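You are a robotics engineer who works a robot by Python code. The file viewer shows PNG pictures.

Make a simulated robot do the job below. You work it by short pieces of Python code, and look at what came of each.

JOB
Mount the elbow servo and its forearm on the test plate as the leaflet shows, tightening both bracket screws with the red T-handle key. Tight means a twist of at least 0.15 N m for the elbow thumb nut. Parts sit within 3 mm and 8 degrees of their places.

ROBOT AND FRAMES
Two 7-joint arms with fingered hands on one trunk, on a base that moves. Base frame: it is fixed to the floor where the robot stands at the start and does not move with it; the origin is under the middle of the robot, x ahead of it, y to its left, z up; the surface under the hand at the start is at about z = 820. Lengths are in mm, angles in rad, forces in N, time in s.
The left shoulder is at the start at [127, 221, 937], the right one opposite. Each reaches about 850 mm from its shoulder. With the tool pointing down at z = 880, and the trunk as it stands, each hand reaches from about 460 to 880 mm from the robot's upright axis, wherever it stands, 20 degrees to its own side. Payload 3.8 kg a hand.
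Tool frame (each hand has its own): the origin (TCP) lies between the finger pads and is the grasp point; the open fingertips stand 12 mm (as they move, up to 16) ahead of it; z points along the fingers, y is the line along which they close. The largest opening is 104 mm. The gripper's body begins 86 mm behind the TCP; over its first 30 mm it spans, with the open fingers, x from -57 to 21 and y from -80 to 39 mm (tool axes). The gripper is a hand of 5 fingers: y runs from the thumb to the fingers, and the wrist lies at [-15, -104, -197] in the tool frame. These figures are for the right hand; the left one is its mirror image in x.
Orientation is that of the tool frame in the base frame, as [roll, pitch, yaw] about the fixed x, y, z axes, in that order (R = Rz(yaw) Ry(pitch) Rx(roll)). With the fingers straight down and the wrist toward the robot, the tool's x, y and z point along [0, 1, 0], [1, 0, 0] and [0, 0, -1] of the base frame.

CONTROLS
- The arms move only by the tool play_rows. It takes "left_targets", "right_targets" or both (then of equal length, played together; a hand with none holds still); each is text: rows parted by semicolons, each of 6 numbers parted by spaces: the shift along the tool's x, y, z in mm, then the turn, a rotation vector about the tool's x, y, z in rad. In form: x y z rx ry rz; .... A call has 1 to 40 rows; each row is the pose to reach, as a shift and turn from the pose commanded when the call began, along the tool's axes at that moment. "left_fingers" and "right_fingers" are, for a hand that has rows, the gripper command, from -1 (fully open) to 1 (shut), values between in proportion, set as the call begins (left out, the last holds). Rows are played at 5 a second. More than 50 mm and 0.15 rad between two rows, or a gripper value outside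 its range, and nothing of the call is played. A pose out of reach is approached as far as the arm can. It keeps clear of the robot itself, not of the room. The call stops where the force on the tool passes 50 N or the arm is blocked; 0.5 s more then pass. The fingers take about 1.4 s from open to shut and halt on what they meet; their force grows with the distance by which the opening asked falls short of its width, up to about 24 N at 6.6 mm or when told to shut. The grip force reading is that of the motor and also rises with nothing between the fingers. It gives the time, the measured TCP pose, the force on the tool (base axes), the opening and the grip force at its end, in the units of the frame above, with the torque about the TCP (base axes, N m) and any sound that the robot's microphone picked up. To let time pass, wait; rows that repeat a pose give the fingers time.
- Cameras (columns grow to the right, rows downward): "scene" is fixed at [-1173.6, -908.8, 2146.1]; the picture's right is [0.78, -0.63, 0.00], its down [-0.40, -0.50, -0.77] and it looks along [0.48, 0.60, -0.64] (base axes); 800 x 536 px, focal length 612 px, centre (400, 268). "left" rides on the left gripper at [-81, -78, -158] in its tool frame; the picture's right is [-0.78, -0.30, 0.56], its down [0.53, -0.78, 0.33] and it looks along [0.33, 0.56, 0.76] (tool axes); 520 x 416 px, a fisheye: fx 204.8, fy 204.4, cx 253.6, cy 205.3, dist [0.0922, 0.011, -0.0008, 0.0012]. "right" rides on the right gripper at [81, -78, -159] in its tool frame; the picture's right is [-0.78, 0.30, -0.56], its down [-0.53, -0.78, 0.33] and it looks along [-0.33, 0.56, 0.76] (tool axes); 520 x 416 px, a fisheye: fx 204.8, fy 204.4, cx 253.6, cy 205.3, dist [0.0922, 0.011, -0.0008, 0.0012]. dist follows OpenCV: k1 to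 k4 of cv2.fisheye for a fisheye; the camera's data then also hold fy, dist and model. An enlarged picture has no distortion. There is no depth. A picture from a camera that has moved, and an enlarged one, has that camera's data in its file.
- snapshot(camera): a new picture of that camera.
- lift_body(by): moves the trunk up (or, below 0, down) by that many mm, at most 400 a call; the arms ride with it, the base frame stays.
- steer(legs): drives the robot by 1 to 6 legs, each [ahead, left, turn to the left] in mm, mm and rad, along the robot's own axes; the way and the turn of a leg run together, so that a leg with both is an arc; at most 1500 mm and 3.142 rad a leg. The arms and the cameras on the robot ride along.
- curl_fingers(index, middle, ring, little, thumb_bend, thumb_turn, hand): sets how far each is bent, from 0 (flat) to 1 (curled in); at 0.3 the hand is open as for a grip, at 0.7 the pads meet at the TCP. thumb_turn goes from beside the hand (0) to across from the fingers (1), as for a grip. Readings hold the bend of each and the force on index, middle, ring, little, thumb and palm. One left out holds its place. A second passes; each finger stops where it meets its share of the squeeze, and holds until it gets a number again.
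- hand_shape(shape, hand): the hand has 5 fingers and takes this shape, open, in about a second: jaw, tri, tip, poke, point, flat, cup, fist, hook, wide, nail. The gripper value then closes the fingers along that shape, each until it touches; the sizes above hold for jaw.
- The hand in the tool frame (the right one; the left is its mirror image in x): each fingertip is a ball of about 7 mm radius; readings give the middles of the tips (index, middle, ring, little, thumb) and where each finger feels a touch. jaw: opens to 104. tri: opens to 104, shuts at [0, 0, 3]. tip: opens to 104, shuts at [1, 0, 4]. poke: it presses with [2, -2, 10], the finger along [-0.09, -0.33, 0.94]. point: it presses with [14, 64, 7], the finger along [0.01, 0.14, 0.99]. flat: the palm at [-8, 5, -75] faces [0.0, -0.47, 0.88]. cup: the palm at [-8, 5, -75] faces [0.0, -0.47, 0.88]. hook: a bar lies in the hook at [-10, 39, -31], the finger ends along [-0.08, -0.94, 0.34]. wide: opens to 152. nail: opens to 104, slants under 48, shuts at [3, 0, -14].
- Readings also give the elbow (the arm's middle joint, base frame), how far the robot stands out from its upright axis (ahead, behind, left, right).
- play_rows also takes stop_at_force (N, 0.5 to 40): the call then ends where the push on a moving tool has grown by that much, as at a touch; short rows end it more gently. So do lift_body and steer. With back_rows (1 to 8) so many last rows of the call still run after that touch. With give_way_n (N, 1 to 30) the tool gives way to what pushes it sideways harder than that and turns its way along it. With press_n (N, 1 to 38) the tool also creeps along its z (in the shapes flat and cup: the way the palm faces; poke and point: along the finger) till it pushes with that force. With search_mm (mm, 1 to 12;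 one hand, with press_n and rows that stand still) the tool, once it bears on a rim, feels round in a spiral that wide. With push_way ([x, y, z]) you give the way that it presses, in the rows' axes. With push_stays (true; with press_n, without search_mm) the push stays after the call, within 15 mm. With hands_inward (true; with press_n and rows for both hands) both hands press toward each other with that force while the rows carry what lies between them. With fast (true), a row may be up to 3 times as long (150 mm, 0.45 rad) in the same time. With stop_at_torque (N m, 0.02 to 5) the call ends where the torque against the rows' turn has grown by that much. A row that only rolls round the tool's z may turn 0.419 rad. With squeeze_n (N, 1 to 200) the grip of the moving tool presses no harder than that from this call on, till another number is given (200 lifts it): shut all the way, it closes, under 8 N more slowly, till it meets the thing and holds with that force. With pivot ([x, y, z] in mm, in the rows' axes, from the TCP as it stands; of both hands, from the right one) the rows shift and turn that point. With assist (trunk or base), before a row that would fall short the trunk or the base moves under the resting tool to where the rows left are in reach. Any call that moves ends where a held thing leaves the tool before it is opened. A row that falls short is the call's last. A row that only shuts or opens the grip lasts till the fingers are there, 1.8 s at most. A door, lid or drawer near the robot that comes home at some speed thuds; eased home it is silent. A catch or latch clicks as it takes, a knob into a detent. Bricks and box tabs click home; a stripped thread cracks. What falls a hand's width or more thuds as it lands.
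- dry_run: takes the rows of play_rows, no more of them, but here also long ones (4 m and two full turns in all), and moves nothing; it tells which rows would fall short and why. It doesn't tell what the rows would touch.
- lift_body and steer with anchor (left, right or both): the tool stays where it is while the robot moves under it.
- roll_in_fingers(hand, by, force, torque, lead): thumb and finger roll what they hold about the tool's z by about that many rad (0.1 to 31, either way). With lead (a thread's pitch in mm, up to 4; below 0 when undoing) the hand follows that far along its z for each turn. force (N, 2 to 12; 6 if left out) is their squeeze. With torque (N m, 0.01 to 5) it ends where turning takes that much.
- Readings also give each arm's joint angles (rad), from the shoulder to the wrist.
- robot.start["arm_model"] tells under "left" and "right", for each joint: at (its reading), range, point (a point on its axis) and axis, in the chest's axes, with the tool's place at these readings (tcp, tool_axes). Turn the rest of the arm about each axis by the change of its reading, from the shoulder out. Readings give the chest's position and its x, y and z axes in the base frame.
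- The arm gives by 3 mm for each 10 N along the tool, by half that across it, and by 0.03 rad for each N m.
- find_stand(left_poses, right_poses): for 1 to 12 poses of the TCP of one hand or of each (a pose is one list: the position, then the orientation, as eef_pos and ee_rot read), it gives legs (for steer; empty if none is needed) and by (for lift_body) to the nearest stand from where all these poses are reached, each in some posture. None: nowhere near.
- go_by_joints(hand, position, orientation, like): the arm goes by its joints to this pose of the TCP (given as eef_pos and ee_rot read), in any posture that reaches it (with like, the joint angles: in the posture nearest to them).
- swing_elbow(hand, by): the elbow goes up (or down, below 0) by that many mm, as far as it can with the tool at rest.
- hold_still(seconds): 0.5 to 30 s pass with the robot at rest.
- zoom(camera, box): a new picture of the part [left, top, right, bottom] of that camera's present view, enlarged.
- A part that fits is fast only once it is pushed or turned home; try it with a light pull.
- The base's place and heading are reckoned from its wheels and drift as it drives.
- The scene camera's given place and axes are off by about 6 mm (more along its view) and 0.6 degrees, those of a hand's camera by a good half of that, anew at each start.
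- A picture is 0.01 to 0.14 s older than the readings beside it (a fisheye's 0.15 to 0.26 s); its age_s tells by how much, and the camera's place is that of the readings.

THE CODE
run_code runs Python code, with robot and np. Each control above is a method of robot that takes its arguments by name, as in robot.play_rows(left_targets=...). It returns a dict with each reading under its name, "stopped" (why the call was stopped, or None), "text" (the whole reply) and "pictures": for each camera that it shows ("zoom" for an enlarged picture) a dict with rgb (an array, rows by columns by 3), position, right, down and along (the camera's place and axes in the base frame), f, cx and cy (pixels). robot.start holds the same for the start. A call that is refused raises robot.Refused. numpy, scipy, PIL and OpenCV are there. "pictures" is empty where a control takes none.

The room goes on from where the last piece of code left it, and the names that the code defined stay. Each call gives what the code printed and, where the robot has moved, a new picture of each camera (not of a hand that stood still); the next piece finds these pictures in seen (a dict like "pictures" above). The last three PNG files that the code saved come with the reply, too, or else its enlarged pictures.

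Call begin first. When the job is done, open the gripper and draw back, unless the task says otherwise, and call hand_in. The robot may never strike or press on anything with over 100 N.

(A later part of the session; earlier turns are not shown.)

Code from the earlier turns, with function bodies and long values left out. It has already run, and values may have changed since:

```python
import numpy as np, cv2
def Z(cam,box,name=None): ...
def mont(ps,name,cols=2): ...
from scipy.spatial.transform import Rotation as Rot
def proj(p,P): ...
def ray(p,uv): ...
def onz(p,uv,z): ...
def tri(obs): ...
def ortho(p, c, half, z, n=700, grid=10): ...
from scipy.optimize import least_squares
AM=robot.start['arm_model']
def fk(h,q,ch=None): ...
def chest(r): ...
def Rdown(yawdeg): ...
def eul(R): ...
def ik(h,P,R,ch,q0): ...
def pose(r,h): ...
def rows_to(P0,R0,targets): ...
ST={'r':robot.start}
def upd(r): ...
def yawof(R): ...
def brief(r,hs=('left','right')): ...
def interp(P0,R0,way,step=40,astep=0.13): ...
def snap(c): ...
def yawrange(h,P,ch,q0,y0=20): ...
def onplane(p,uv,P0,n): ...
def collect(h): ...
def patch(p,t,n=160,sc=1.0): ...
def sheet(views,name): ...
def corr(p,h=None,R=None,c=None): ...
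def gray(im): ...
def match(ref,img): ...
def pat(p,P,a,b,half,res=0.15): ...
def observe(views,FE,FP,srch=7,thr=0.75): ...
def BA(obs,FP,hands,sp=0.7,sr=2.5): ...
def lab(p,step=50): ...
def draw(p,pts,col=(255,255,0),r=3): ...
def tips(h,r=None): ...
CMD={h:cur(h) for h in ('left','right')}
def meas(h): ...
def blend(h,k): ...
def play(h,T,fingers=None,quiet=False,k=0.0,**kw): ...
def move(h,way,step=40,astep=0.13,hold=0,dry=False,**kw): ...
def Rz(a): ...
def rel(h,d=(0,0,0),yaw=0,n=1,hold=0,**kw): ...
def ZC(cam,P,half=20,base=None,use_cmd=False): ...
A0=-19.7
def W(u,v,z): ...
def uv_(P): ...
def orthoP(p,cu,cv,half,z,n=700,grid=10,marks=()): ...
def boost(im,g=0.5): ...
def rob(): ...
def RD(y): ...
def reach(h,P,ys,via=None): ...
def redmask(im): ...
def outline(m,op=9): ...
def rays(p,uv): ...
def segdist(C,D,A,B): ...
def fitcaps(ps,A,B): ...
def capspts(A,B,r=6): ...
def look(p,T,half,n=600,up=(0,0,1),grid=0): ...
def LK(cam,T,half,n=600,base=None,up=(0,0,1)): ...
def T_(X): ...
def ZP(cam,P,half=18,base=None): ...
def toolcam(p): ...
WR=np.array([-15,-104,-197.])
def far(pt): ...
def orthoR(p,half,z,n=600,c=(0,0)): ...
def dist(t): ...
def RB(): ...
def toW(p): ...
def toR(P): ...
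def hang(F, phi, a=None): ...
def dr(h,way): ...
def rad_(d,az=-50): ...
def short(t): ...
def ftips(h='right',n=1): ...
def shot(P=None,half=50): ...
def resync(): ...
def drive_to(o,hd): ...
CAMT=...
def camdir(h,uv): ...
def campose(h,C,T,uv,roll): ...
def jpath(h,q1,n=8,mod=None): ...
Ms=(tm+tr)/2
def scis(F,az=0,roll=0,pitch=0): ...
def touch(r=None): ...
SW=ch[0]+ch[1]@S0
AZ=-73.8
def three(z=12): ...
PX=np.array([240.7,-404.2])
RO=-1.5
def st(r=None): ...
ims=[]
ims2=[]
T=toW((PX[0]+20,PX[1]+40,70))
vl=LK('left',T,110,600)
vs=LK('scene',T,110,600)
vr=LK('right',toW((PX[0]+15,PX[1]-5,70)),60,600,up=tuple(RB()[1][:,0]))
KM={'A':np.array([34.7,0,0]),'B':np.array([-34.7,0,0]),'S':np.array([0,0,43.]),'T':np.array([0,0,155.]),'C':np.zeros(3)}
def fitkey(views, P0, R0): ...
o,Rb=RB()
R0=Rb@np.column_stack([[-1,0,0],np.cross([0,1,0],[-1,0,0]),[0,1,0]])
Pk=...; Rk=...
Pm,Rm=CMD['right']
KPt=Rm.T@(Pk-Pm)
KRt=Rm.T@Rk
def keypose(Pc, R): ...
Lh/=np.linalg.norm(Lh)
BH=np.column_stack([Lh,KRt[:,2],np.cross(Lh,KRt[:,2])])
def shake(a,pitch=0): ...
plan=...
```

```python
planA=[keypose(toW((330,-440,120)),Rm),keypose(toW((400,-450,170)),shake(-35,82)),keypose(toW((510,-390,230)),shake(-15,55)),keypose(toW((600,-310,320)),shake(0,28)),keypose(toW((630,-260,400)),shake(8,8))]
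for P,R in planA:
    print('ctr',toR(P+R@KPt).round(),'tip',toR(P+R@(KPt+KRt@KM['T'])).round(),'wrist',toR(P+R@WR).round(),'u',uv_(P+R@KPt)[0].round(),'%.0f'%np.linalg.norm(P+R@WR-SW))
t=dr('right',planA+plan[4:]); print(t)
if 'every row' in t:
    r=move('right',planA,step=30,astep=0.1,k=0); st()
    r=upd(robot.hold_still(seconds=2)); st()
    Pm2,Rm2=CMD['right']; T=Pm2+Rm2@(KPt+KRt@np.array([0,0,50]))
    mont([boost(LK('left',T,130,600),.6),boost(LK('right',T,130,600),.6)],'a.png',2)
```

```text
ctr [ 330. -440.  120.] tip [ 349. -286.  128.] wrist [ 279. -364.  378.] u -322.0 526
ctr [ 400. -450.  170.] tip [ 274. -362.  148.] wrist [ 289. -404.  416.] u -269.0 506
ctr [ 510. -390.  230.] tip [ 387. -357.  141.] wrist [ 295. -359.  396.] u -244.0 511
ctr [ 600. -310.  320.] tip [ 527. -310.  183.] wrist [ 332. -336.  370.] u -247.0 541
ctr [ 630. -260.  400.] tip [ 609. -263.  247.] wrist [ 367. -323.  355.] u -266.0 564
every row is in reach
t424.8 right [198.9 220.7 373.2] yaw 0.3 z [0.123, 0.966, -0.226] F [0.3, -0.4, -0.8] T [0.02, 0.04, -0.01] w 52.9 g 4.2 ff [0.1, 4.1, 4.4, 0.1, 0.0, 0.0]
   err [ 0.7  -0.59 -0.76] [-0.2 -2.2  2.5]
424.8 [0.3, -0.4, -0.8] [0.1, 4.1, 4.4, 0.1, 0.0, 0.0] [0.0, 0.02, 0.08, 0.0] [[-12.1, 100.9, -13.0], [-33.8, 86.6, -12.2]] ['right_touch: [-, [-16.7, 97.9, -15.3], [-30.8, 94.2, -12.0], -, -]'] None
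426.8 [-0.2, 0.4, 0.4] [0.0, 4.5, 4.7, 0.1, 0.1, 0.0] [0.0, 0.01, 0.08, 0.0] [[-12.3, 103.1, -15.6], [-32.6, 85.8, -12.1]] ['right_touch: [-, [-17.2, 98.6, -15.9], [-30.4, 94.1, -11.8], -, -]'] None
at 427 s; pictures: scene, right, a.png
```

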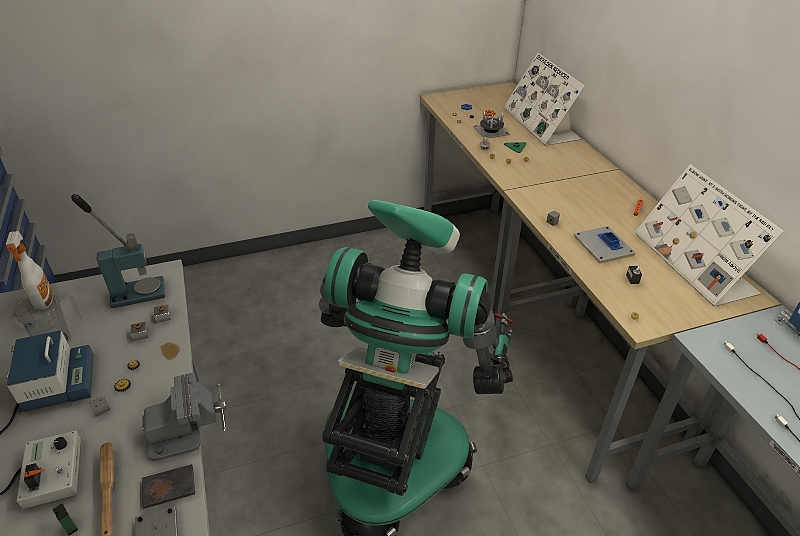

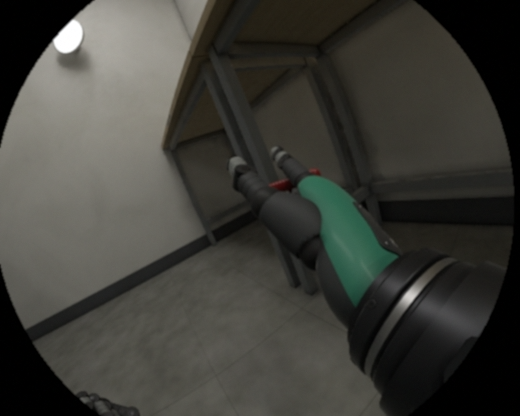

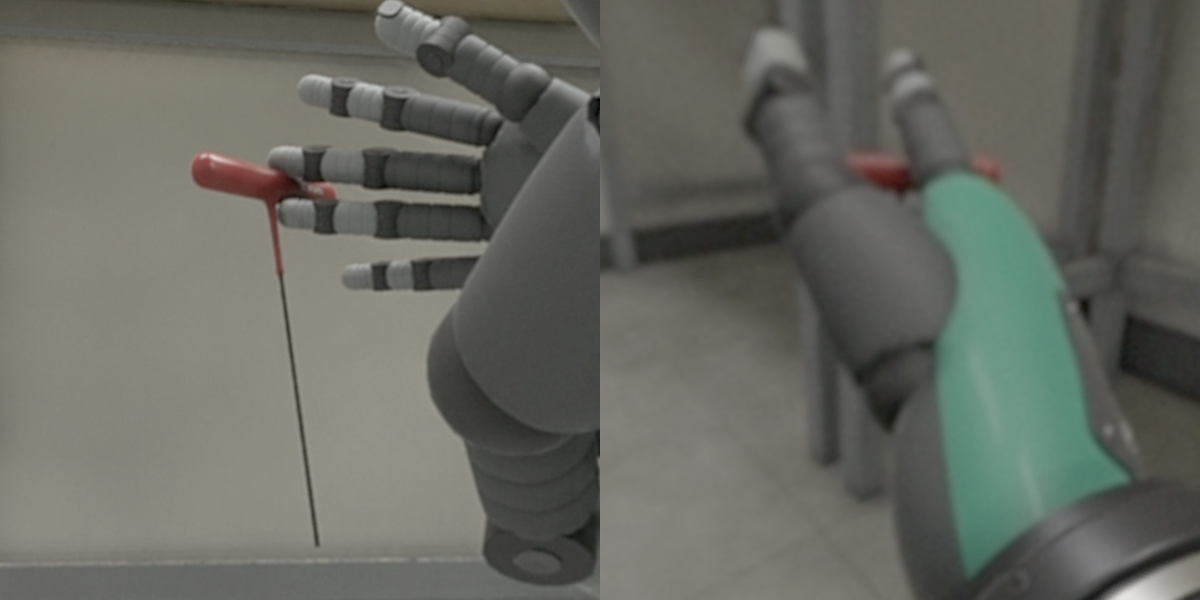

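```python
r=move('right',plan[4:],step=32,astep=0.1,k=0); st(); print(r['right_joint angles'],toR(r['right_elbow']))
Z('scene',[530,160,590,235],'a.png');
```

```text
t433.5 right [ 378.1  230.7 1003.9] yaw -11.0 z [0.277, 0.952, -0.128] F [0.3, -0.1, 0.2] T [0.05, 0.01, 0.01] w 52.9 g 5.2 ff [0.0, 4.5, 4.8, 0.0, 0.1, 0.1]
   err [-0.16 -3.16 -1.44] [0.5 2.5 1.5]
433.5 [0.3, -0.1, 0.2] [0.0, 4.5, 4.8, 0.0, 0.1, 0.1] [0.0, 0.01, 0.08, 0.0] [[-12.3, 103.1, -15.6], [-33.0, 85.8, -12.0]] ['right_touch: [-, [-17.0, 99.6, -15.2], [-31.4, 94.3, -12.5], -, -]'] None
[1.299, 1.276, -0.384, 1.927, 0.524, -0.321, 1.866] [ 241.31 -494.96  818.2 ]
at 434 s; pictures: scene, right, a.png
```

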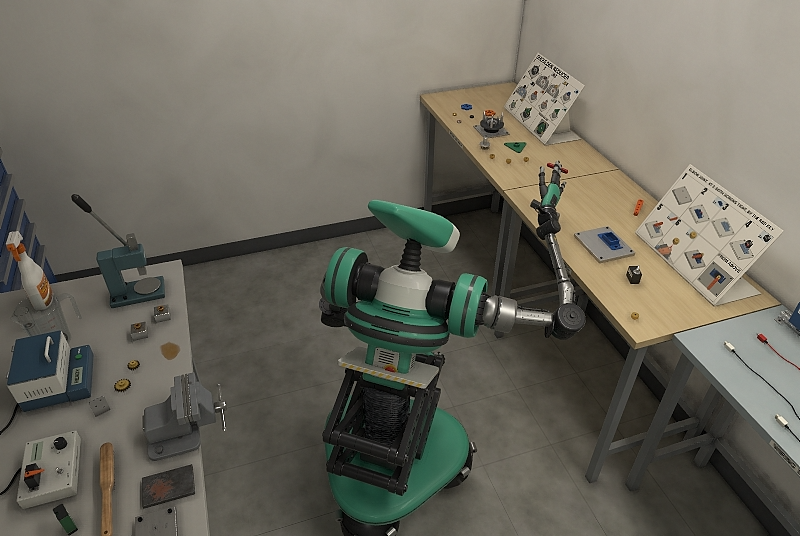

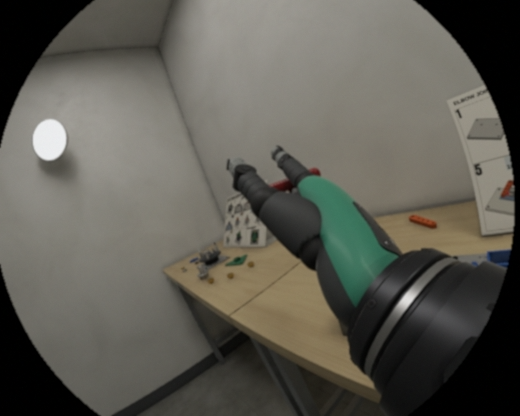

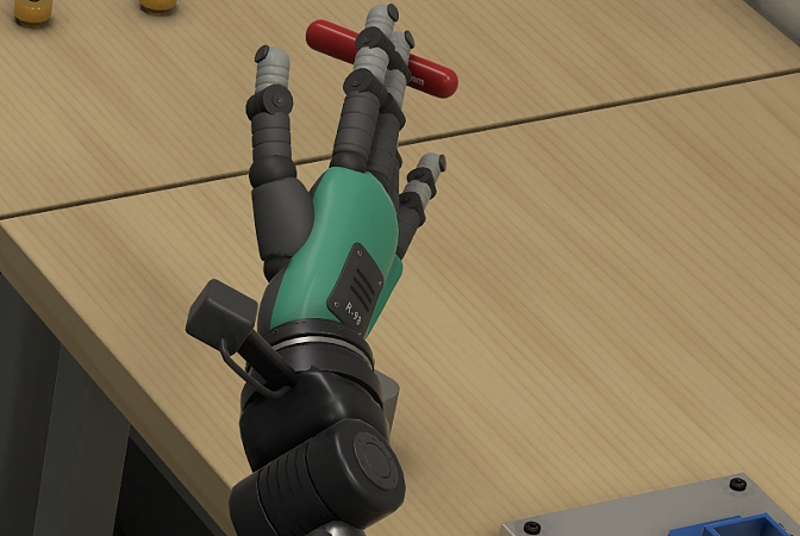

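```python
ch=chest(ST['r'])
def obs_search(h,C,T,uvs=((290,110),(340,190),(250,90)),q0=None,rolls=range(0,360,20),show=6):
    q0=np.array([1.5,0.6,-0.5,1.4,0.8,-0.6,0.]) if q0 is None else q0; out=[]; ch=chest(ST['r']); rg=np.array(AM[h]['range'])
    for uv in uvs:
        for roll in rolls:
            P,R=campose(h,C,T,uv,roll); wr=P+R@(WR*np.array([1 if h=='right' else -1,1,1]))
            sh=ch[0]+ch[1]@np.array(AM[h]['point'][1])
            if not 270<np.linalg.norm(wr-sh)<610: continue
            q,e=ik(h,P,R,ch,q0)
            if e<0.02:
                mg=np.minimum(q-rg[:,0],rg[:,1]-q).min(); pts=fk(h,q,ch)[2]
                out.append((np.linalg.norm(q-q0),uv,roll,q,P,R,mg,pts))
    out.sort(key=lambda a:a[0])
    for i,(c,uv,roll,q,P,R,mg,pts) in enumerate(out[:show]):
        print(i,'%.2f'%c,uv,roll,q,'mg %.2f'%mg,'tcp',uv_(P).round(),'wr',uv_(pts[5]).round(),'elb',uv_(pts[3]).round())
    return out
HOLE=W(-101,182,852)
print(uv_(toW((720,-20,1000))))
oc=obs_search('left',toW((720,-20,1000)),HOLE+np.array([0,0,20]),uvs=((290,110),(350,190)),show=12)
```

```text
[-391.53  347.77 1000.  ]
0 1.35 (350, 190) 340 [ 1.84  0.06 -0.74  0.97  1.41 -1.01  0.79] mg 0.46 tcp [-278.  298.  851.] wr [-464.  391.  934.] elb [-754.  292.  812.]
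1 1.36 (350, 190) 0 [ 1.94 -0.06 -0.63  0.66  1.47 -0.98  0.23] mg 0.34 tcp [-259.  324.  860.] wr [-447.  417.  940.] elb [-727.  273.  844.]
2 1.59 (350, 190) 320 [ 1.74  0.07 -0.67  1.17  1.25 -1.14  1.26] mg 0.47 tcp [-294.  269.  852.] wr [-478.  363.  939.] elb [-761.  290.  786.]
3 1.63 (290, 110) 40 [ 1.86 -0.05 -0.59  0.8   1.63 -1.43  0.61] mg 0.36 tcp [-332.  233.  855.] wr [-452.  405.  933.] elb [-733.  274.  821.]
4 1.73 (290, 110) 20 [ 1.74 -0.   -0.58  1.06  1.65 -1.36  1.07] mg 0.40 tcp [-337.  203.  883.] wr [-469.  377.  932.] elb [-747.  277.  786.]
5 1.96 (350, 190) 300 [ 1.69  0.03 -0.61  1.29  1.18 -1.29  1.69] mg 0.44 tcp [-306.  240.  864.] wr [-487.  336.  953.] elb [-757.  281.  773.]
6 1.97 (290, 110) 0 [ 1.7   0.03 -0.61  1.23  1.69 -1.24  1.51] mg 0.43 tcp [-334.  182.  918.] wr [-481.  349.  941.] elb [-756.  281.  774.]
7 2.27 (290, 110) 300 [ 2.39  0.28 -1.53  1.3  -0.4   0.47 -0.8 ] mg 0.58 tcp [-282.  190. 1025.] wr [-481.  291. 1015.] elb [-803.  319.  949.]
8 2.28 (290, 110) 340 [ 1.7   0.03 -0.63  1.33  1.67 -1.13  1.95] mg 0.44 tcp [-322.  172.  957.] wr [-488.  323.  960.] elb [-757.  281.  774.]
9 2.36 (350, 190) 280 [ 1.73  0.03 -0.64  1.35  1.23 -1.36  2.1 ] mg 0.43 tcp [-311.  214.  885.] wr [-490.  313.  976.] elb [-754.  283.  782.]
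10 2.64 (290, 110) 320 [ 1.78  0.05 -0.7   1.35  1.67 -0.98  2.38] mg 0.46 tcp [-304.  175.  994.] wr [-488.  303.  985.] elb [-756.  289.  795.]
11 2.76 (350, 190) 260 [ 1.84  0.06 -0.74  1.33  1.4  -1.34  2.5 ] mg 0.47 tcp [-310.  195.  912.] wr [-486.  298. 1003.] elb [-755.  293.  812.]
at 434 s; pictures: none, as the robot has not moved
```

```python
qL=oc[0][3]; SWl=ch[0]+ch[1]@np.array(AM['left']['point'][1])
def swing(t,P,R):
    Rr=Rz(15*np.sin(np.pi*t)); return SWl+Rr@(P-SWl),Rr@R
way=jpath('left',qL,8,swing)
for P,R in way: print(toR(P).round(),uv_(P).round())
t=dr('left',way); print(t)
if 'every row' in t and max(uv_(P)[0] for P,R in way)<-260:
    r=move('left',way,hold=1); st()
    r=move('right',keypose(toW((780,-349,1025)),shake(-25,0)),astep=0.08,hold=1,k=0); st()
    T=HOLE+np.array([0,0,10])
    vl=LK('left',T,35); vs=LK('scene',T,35); mont([lab(boost(vl,.7)),lab(boost(vs,.7))],'a.png')
```

```text
[615.  -8. 315.] [-468.  275.  315.]
[725.  71. 367.] [-458.  410.  367.]
[796. 133. 425.] [-459.  504.  425.]
[840. 154. 488.] [-447.  552.  488.]
[863. 127. 561.] [-412.  552.  561.]
[862.  56. 646.] [-358.  506.  646.]
[828. -41. 743.] [-305.  417.  743.]
[ 755. -138.  851.] [-278.  298.  851.]
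every row is in reach
t441.8 left [332.9 383.2 847.6] yaw 16.1 z [0.206, -0.876, -0.435] F [1.3, 0.5, 1.1] T [0.01, 0.02, 0.02] w 96.3 g 0.0 ff [0.1, 0.0, 0.1, 0.0, 0.1, 0.0]
   err [-0.19  2.01 -3.  ] [-1.6  0.4 -0.4]
441.8 [0.0, -0.9, 0.7] [0.0, 4.3, 4.8, 0.0, 0.0, 0.0] [0.0, 0.03, 0.08, 0.0] [[-13.3, 102.4, -15.6], [-33.7, 85.7, -11.9]] ['right_touch: [-, [-17.3, 100.0, -15.0], [-31.7, 93.8, -11.6], -, -]'] None
t443.7 right [395.5 264.7 989.9] yaw -36.3 z [0.656, 0.744, -0.125] F [-0.3, -0.9, 0.3] T [0.05, -0.01, -0.01] w 52.9 g 4.3 ff [0.0, 4.6, 4.8, 0.0, 0.1, 0.0]
   err [ 0.12 -1.64 -0.44] [ 5.8  3.2 -1.6]
443.7 [-0.3, -0.9, 0.3] [0.0, 4.6, 4.8, 0.0, 0.1, 0.0] [0.0, 0.03, 0.08, 0.0] [[-13.3, 102.4, -15.6], [-32.9, 86.3, -11.3]] ['right_touch: [-, [-18.0, 100.1, -15.1], [-31.4, 94.7, -11.6], -, -]'] None
at 444 s; pictures: scene, right, left, a.png
```

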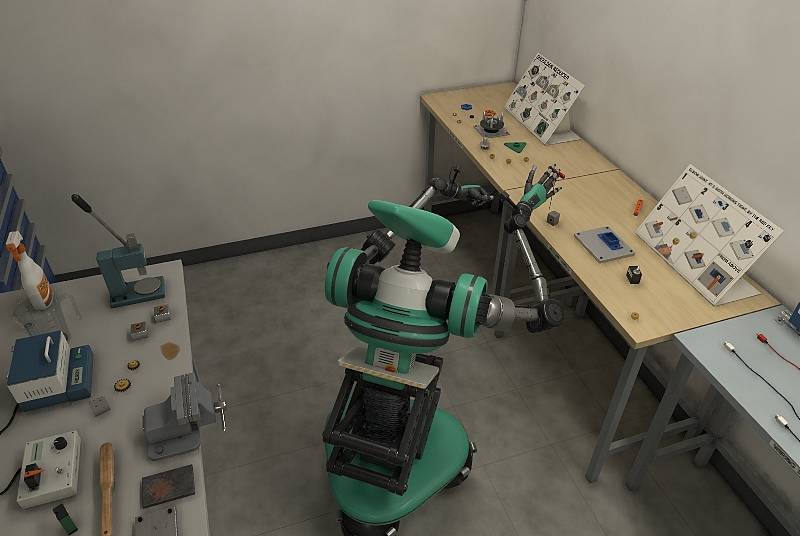

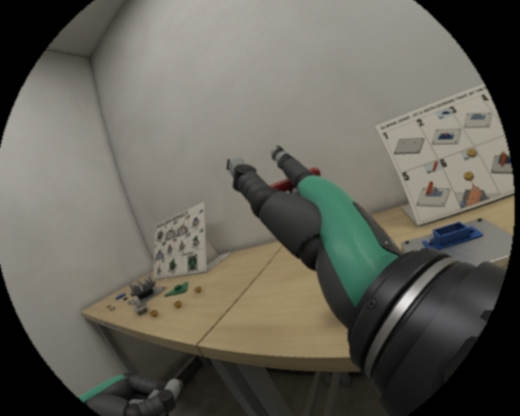

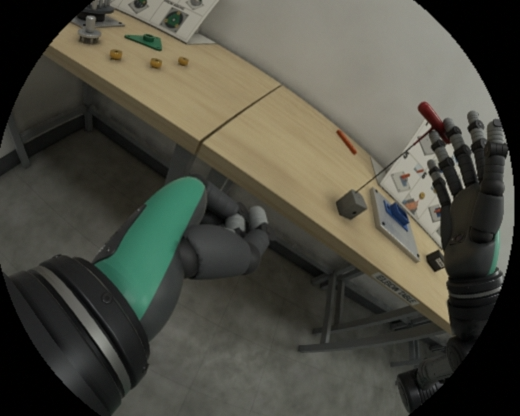

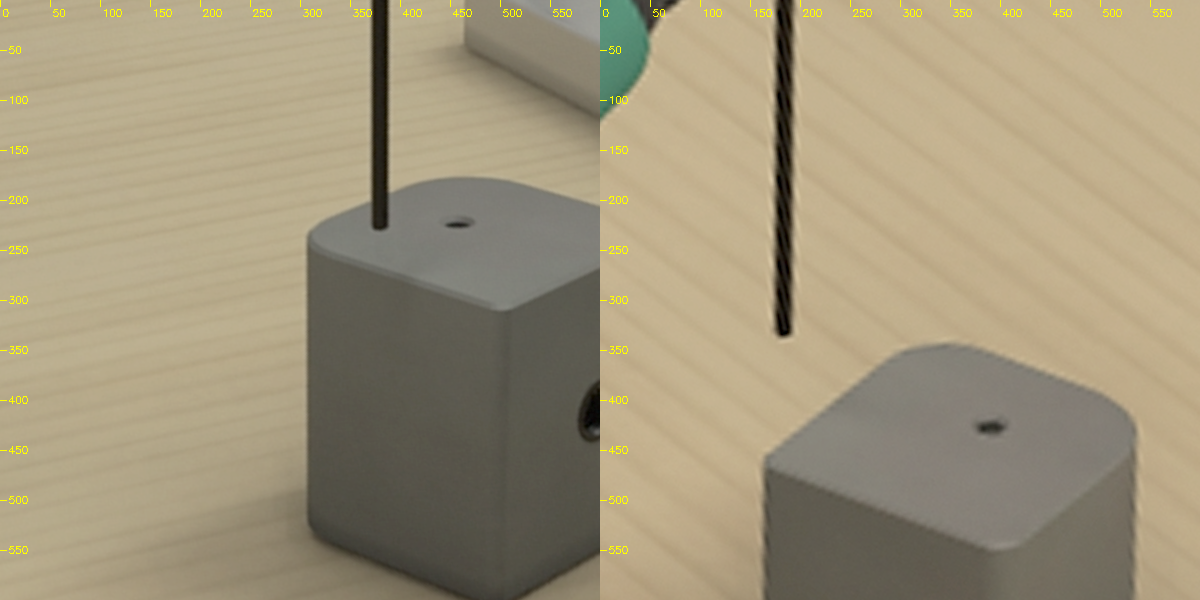

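```python
def relvec(views):
    # views: (pic, uv_from, uv_to, approx point); returns the vector from->to
    A=[];b=[]
    for p,a,c,X in views:
        D=(np.asarray(X)-p['position'])@p['along']; s=D/p['f']
        da=np.array([a[0]-p['cx'],a[1]-p['cy']])/p['f']; dc=np.array([c[0]-p['cx'],c[1]-p['cy']])/p['f']
        A+=[p['right']-da[0]*p['along'],p['down']-da[1]*p['along']]; b+=[(dc[0]-da[0])*D,(dc[1]-da[1])*D]
    A=np.array(A); b=np.array(b); x=np.linalg.lstsq(A,b,rcond=None)[0]; return x,(A@x-b)
Hs,e=tri([(vl,(459,221)),(vs,(390,426))]); print(uv_(Hs),e)
d,res=relvec([(vl,(380,228),(459,221),Hs),(vs,(184,334),(390,426),Hs)]); print(d,res)
r=rel('right',d+np.array([0,0,5]) if d[2]<-5 else np.r_[d[:2],0],n=4,hold=2); st()
Hl=onz(vl,(459,221),855); Hsc=onz(vs,(390,426),855)
vl=LK('left',Hl,15); vs=LK('scene',Hsc,15); mont([lab(boost(vl,.7)),lab(boost(vs,.7))],'a.png')
```

```text
[-103.33  158.53  863.5 ] [np.float64(5.010379829520986), np.float64(5.0103798295205575)]
[  7.24 -23.97  -7.79] [-0.01 -0.01 -0.    0.01]
t445.0 right [401.8 240.9 986.8] yaw -36.3 z [0.656, 0.744, -0.125] F [-0.4, 0.7, 0.1] T [0.02, 0.03, -0.03] w 52.9 g 4.5 ff [0.0, 4.6, 4.8, 0.0, 0.0, 0.0]
   err [-0.82 -1.48 -0.75] [ 5.8  3.2 -1.6]
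445.0 [-0.4, 0.7, 0.1] [0.0, 4.6, 4.8, 0.0, 0.0, 0.0] [0.0, 0.03, 0.08, 0.0] [[-13.3, 102.4, -15.6], [-32.9, 86.3, -11.3]] ['right_touch: [-, [-18.1, 100.3, -14.8], [-30.8, 94.3, -12.4], -, -]'] None
at 445 s; pictures: scene, right, a.png
```

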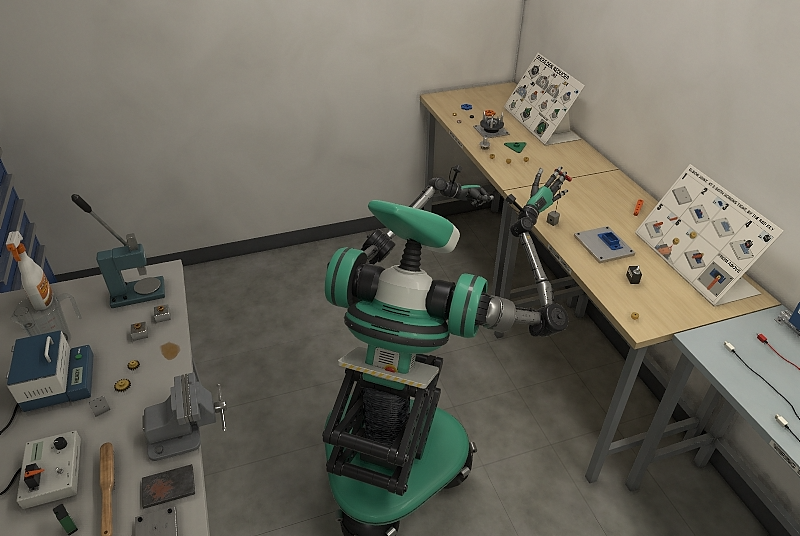

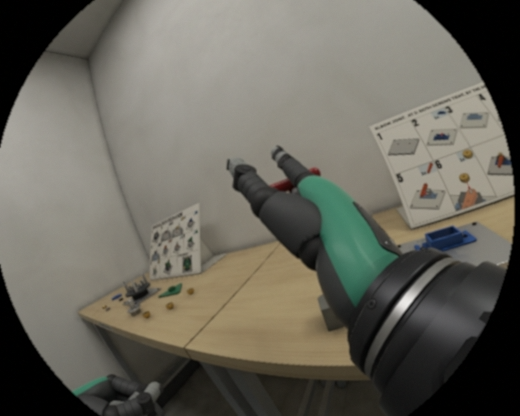

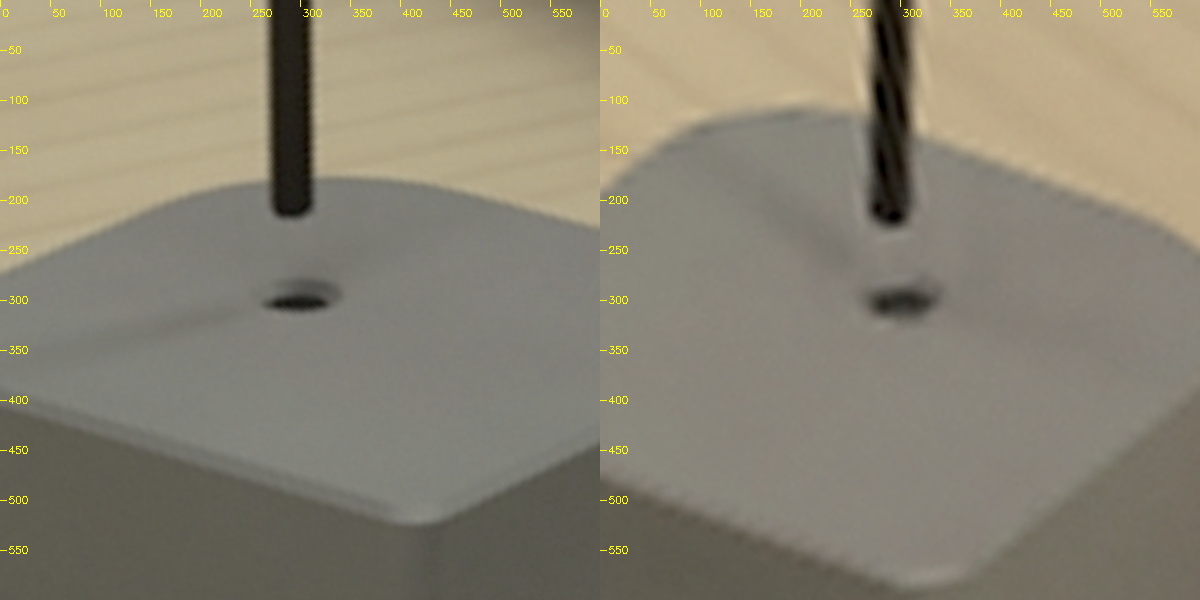

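```python
d,res=relvec([(vl,(292,211),(299,295),Hl),(vs,(289,212),(299,298),Hsc)]); print(d,res)
r=rel('right',np.r_[d[:2],0],hold=1,quiet=True)
r=rel('right',(0,0,d[2]-3),n=6,hold=1); st()
a=[lab(boost(LK('left',Hl,15,450),.7)),lab(boost(LK('scene',Hsc,15,450),.7)),boost(LK('left',Hl+np.array([0,0,80]),110,450),.7)]
mont(a,'a.png',3)
```

```text
[-0.02 -0.65 -4.76] [ 0.06  0.1   0.03 -0.11]
t447.4 right [402.  238.9 979.7] yaw -36.3 z [0.657, 0.743, -0.127] F [0.5, 0.6, -1.4] T [-0.01, 0.03, -0.03] w 52.9 g 4.4 ff [0.1, 4.6, 4.7, 0.0, 0.0, 0.1]
   err [-0.6  -2.82 -0.09] [ 5.   4.1 -2.9]
447.4 [0.5, 0.6, -1.4] [0.1, 4.6, 4.7, 0.0, 0.0, 0.1] [0.0, 0.03, 0.08, 0.0] [[-13.3, 102.4, -15.6], [-32.9, 86.3, -11.3]] ['right_touch: [-, [-17.7, 99.9, -15.1], [-31.4, 94.4, -12.0], -, -]'] None
at 447 s; pictures: scene, right, a.png
```

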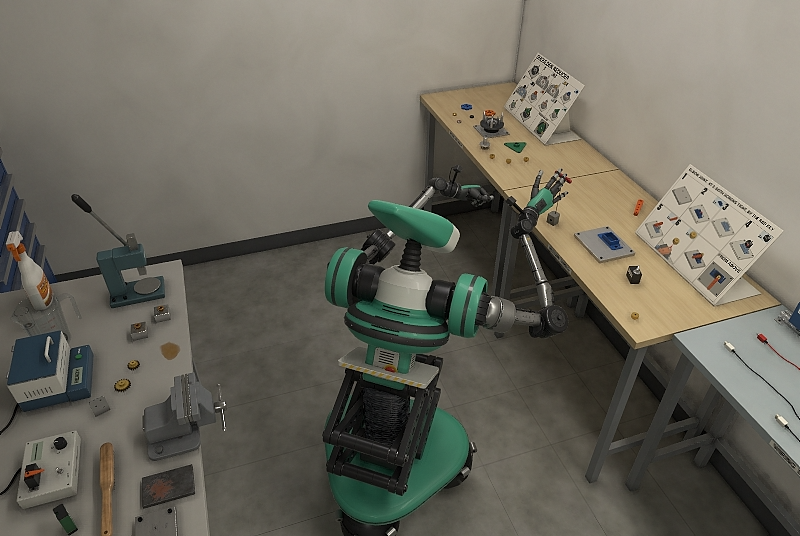

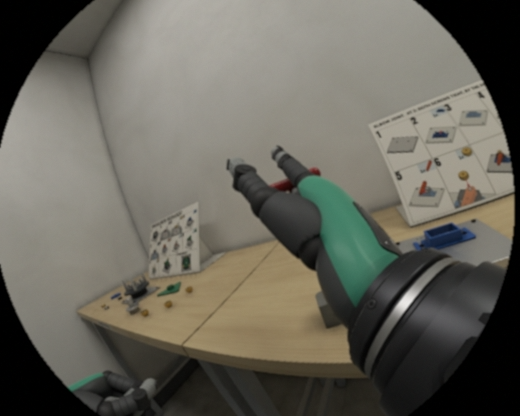

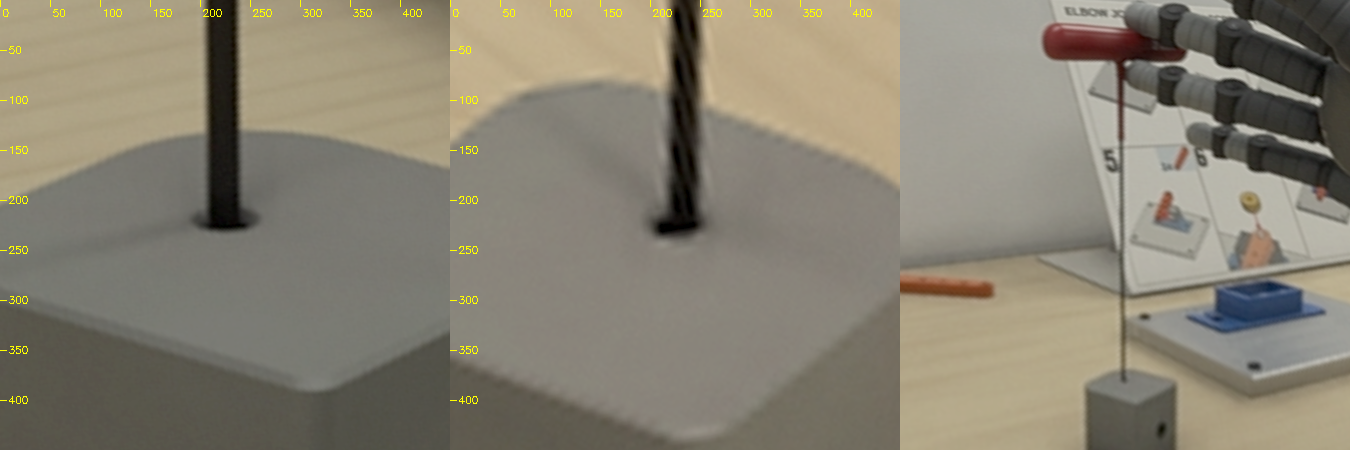

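```python
r=rel('right',(0,0,-23.5),n=10,hold=1,stop_at_force=2.5); st()
a=[boost(LK('left',Hl+np.array([0,0,70]),110,450),.7)]
r=upd(robot.hand_shape(shape='cup',hand='right')); st()
a.append(boost(LK('left',Hl+np.array([0,0,70]),110,450),.7))
Pm,Rm=CMD['right']; fd=Rm@np.array([0,0.88,0.47]); fd[2]=0; fd/=np.linalg.norm(fd)
r=rel('right',-25*fd,n=5,quiet=True); st()
a.append(boost(LK('left',Hl+np.array([0,0,70]),110,450),.7))
mont(a,'a.png',3)
```

```text
t449.8 right [402.1 237.8 955.2] yaw -36.3 z [0.657, 0.743, -0.127] F [-0.4, -0.1, -0.8] T [-0.01, 0.0, 0.0] w 52.9 g 4.5 ff [0.0, 4.4, 4.7, 0.0, 0.1, 0.0]
   err [-0.5  -3.92 -1.09] [ 5.   4.1 -2.9]
449.8 [-0.4, -0.1, -0.8] [0.0, 4.4, 4.7, 0.0, 0.1, 0.0] [0.0, 0.03, 0.08, 0.0] [[-13.3, 102.4, -15.6], [-32.9, 86.3, -11.3]] ['right_touch: [-, [-19.2, 99.9, -15.1], [-31.8, 93.6, -11.9], -, -]'] None
450.7 [-0.3, -0.1, -0.4] [0.0, 0.0, 0.1, 0.0, 0.0, 0.0] [0.0, 0.0, 0.0, 0.0] [[-8.7, 107.9, -20.9], [-40.0, 102.3, -31.7]] [] None
452.3 [-0.1, 1.0, 0.4] [0.0, 0.1, 0.0, 0.0, 0.1, 0.1] [0.0, 0.0, 0.0, 0.0] [[-9.4, 109.1, -22.3], [-37.8, 100.8, -28.5]] [] None
at 452 s; pictures: scene, right, a.png
```

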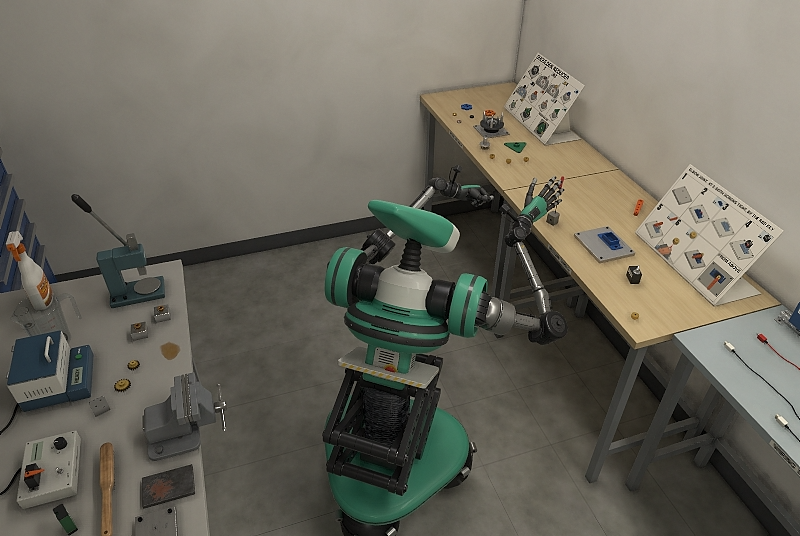

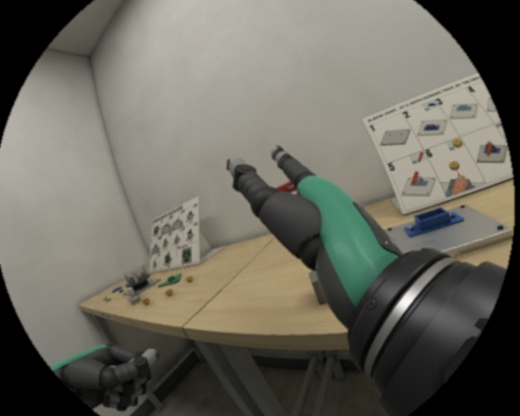

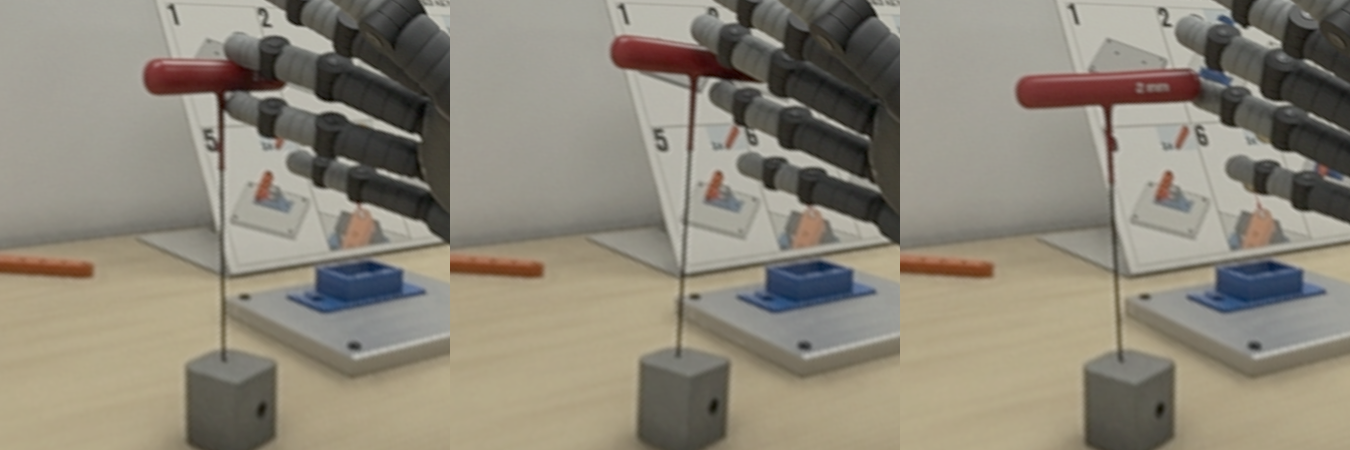

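```python
r=rel('right',-90*fd,n=8,stop_at_force=2.5); st()
mont([boost(LK('left',Hl+np.array([0,0,70]),110,600),.7),boost(LK('scene',Hsc+np.array([0,0,70]),110,600),.7)],'a.png',2)
```

```text
t456.3 right [286.5 246.4 954. ] yaw -36.3 z [0.656, 0.744, -0.126] F [0.3, -0.1, -0.3] T [-0.01, -0.02, 0.03] w 60.0 g 0.1 ff [0.0, 0.0, 0.1, 0.1, 0.0, 0.0]
   err [-1.49 -4.76 -2.29] [ 5.   2.6 -1.6]
456.3 [0.3, -0.1, -0.3] [0.0, 0.0, 0.1, 0.1, 0.0, 0.0] [0.0, 0.0, 0.0, 0.0] [[-9.4, 109.1, -22.3], [-37.8, 100.8, -28.5]] [] None
at 456 s; pictures: scene, right, a.png
```

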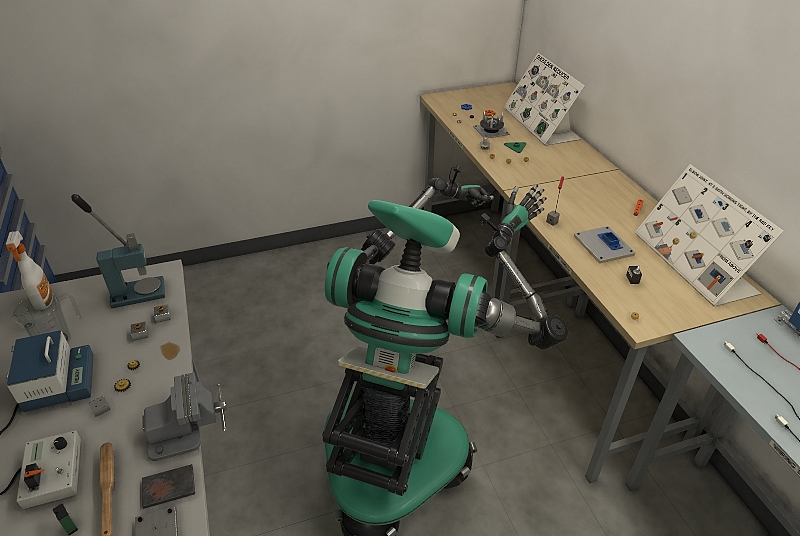

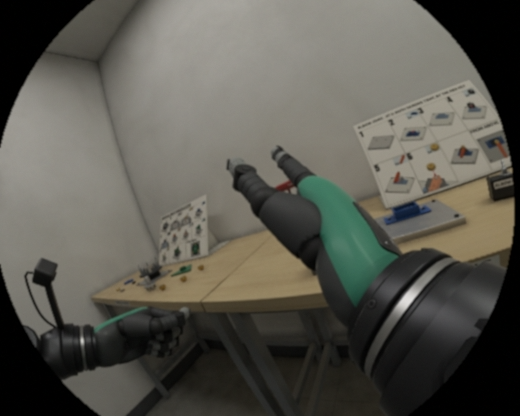

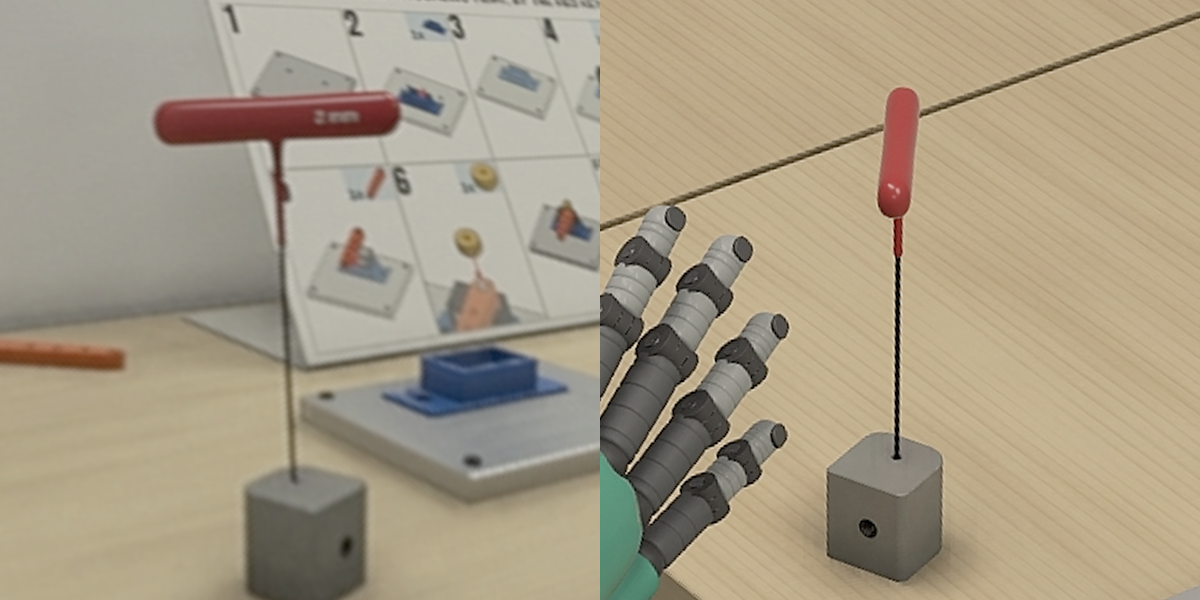

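```python
rel('right',hold=1,squeeze_n=200,quiet=True)
r=upd(robot.lift_body(by=170)); resync(); brief(r)
r=upd(robot.hand_shape(shape='jaw',hand='right'))
def gbj(h,P,R,like=None):
    kw={} if like is None else dict(like=[float(a) for a in like])
    r=upd(robot.go_by_joints(hand=h,position=[float(a) for a in P],orientation=[float(a) for a in eul(R)],**kw)); CMD[h]=(np.array(P,float),R); blend(h,0.3); brief(r,(h,)); print(r[h+'_joint angles']); return r
hdg=np.degrees(ST['r']['robot x, y, heading'][2])
print(toR(meas('left')[0]),toR(meas('right')[0]))
r=gbj('left',toW((460,230,1120)),Rdown(hdg-30),like=[1.854,0.862,-0.62,1.773,1.457,-1.981,0.452])
r=gbj('right',toW((430,-270,1120)),Rdown(hdg+20),like=[0.314,1.84,0.553,2.1,1.957,-1.346,0.344])
```

```text
t459.5 left [ 306.1  364.  1111.1] yaw 16.1 z [0.25, -0.85, -0.463] F [-0.4, 0.2, -0.1] T [-0.02, 0.03, 0.01] w 96.3 g 0.1 ff [0.0, 0.0, 0.0, 0.0, 0.0, 0.1]
t459.5 right [ 290.2  248.5 1126.1] yaw -36.3 z [0.657, 0.743, -0.128] F [0.6, 0.4, 0.1] T [0.0, 0.01, -0.01] w 60.0 g 0.1 ff [0.0, 0.0, 0.0, 0.0, 0.0, 0.1]
[ 723.12 -138.48 1113.4 ] [ 648.42 -229.71 1126.6 ]
t464.0 left [-106.9  551.8 1119.4] yaw 0.2 z [-0.001, 0.002, -1.0] F [-0.5, -0.2, 0.7] T [0.01, 0.01, 0.0] w 96.3 g 0.0 ff [0.1, 0.0, 0.0, 0.0, 0.1, 0.0]
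[1.717, 1.138, -0.742, 1.991, 1.651, -1.672, 0.333]
t468.4 right [ 117.6  104.2 1120.4] yaw 49.9 z [-0.003, -0.001, -1.0] F [-0.7, 0.9, -0.4] T [-0.01, 0.01, 0.01] w 101.3 g 0.1 ff [0.0, 0.0, 0.0, 0.0, 0.1, 0.0]
[0.295, 1.852, 0.55, 2.091, 1.948, -1.328, 0.346]
at 468 s; pictures: scene, right, left
```

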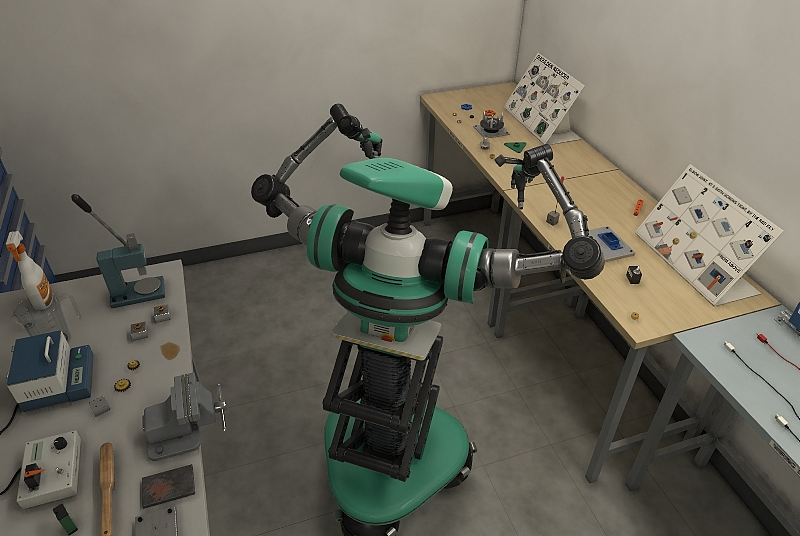

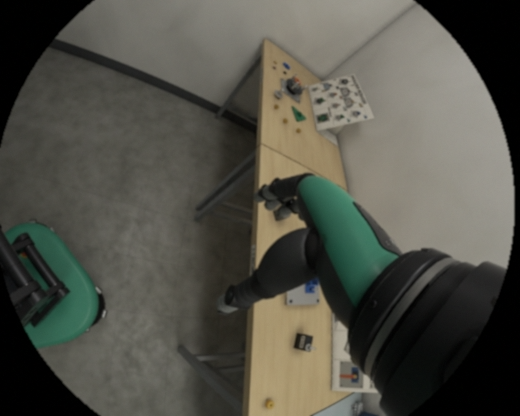

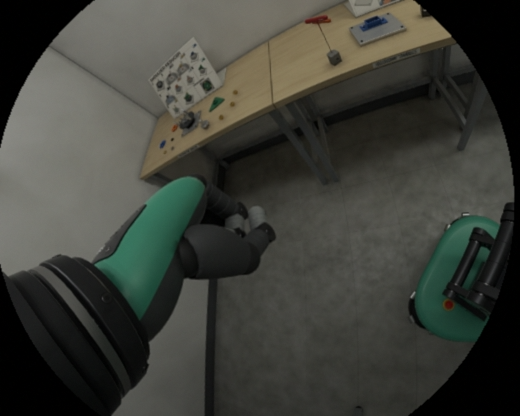

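```python
r=drive_to(W(-530,-50,0),33+A0)
r=move('right',(W(-20,-10,1010),Rdown(A0+60)),hold=2)
p=ZC('right',W(0,-20,832),95)
mont([orthoP(p,0,-20,130,833,800,20)],'a.png',1)
```

```text
None [-23.4, 144.4, 0.233] (array([-533.98,  -44.72]), np.float64(33.04991662654818)) [510.0, 389.0, 555.0, 572.0]
t474.4 right [ 472.7    2.2 1008.8] yaw 40.4 z [-0.003, 0.0, -1.0] F [-0.3, 1.2, -0.4] T [-0.01, -0.01, -0.02] w 101.3 g 0.0 ff [0.1, 0.0, 0.1, 0.1, 0.0, 0.1]
   err [ 0.5  -1.63 -1.2 ] [0.5 2.5 1.8]
at 474 s; pictures: scene, right, left, a.png
```

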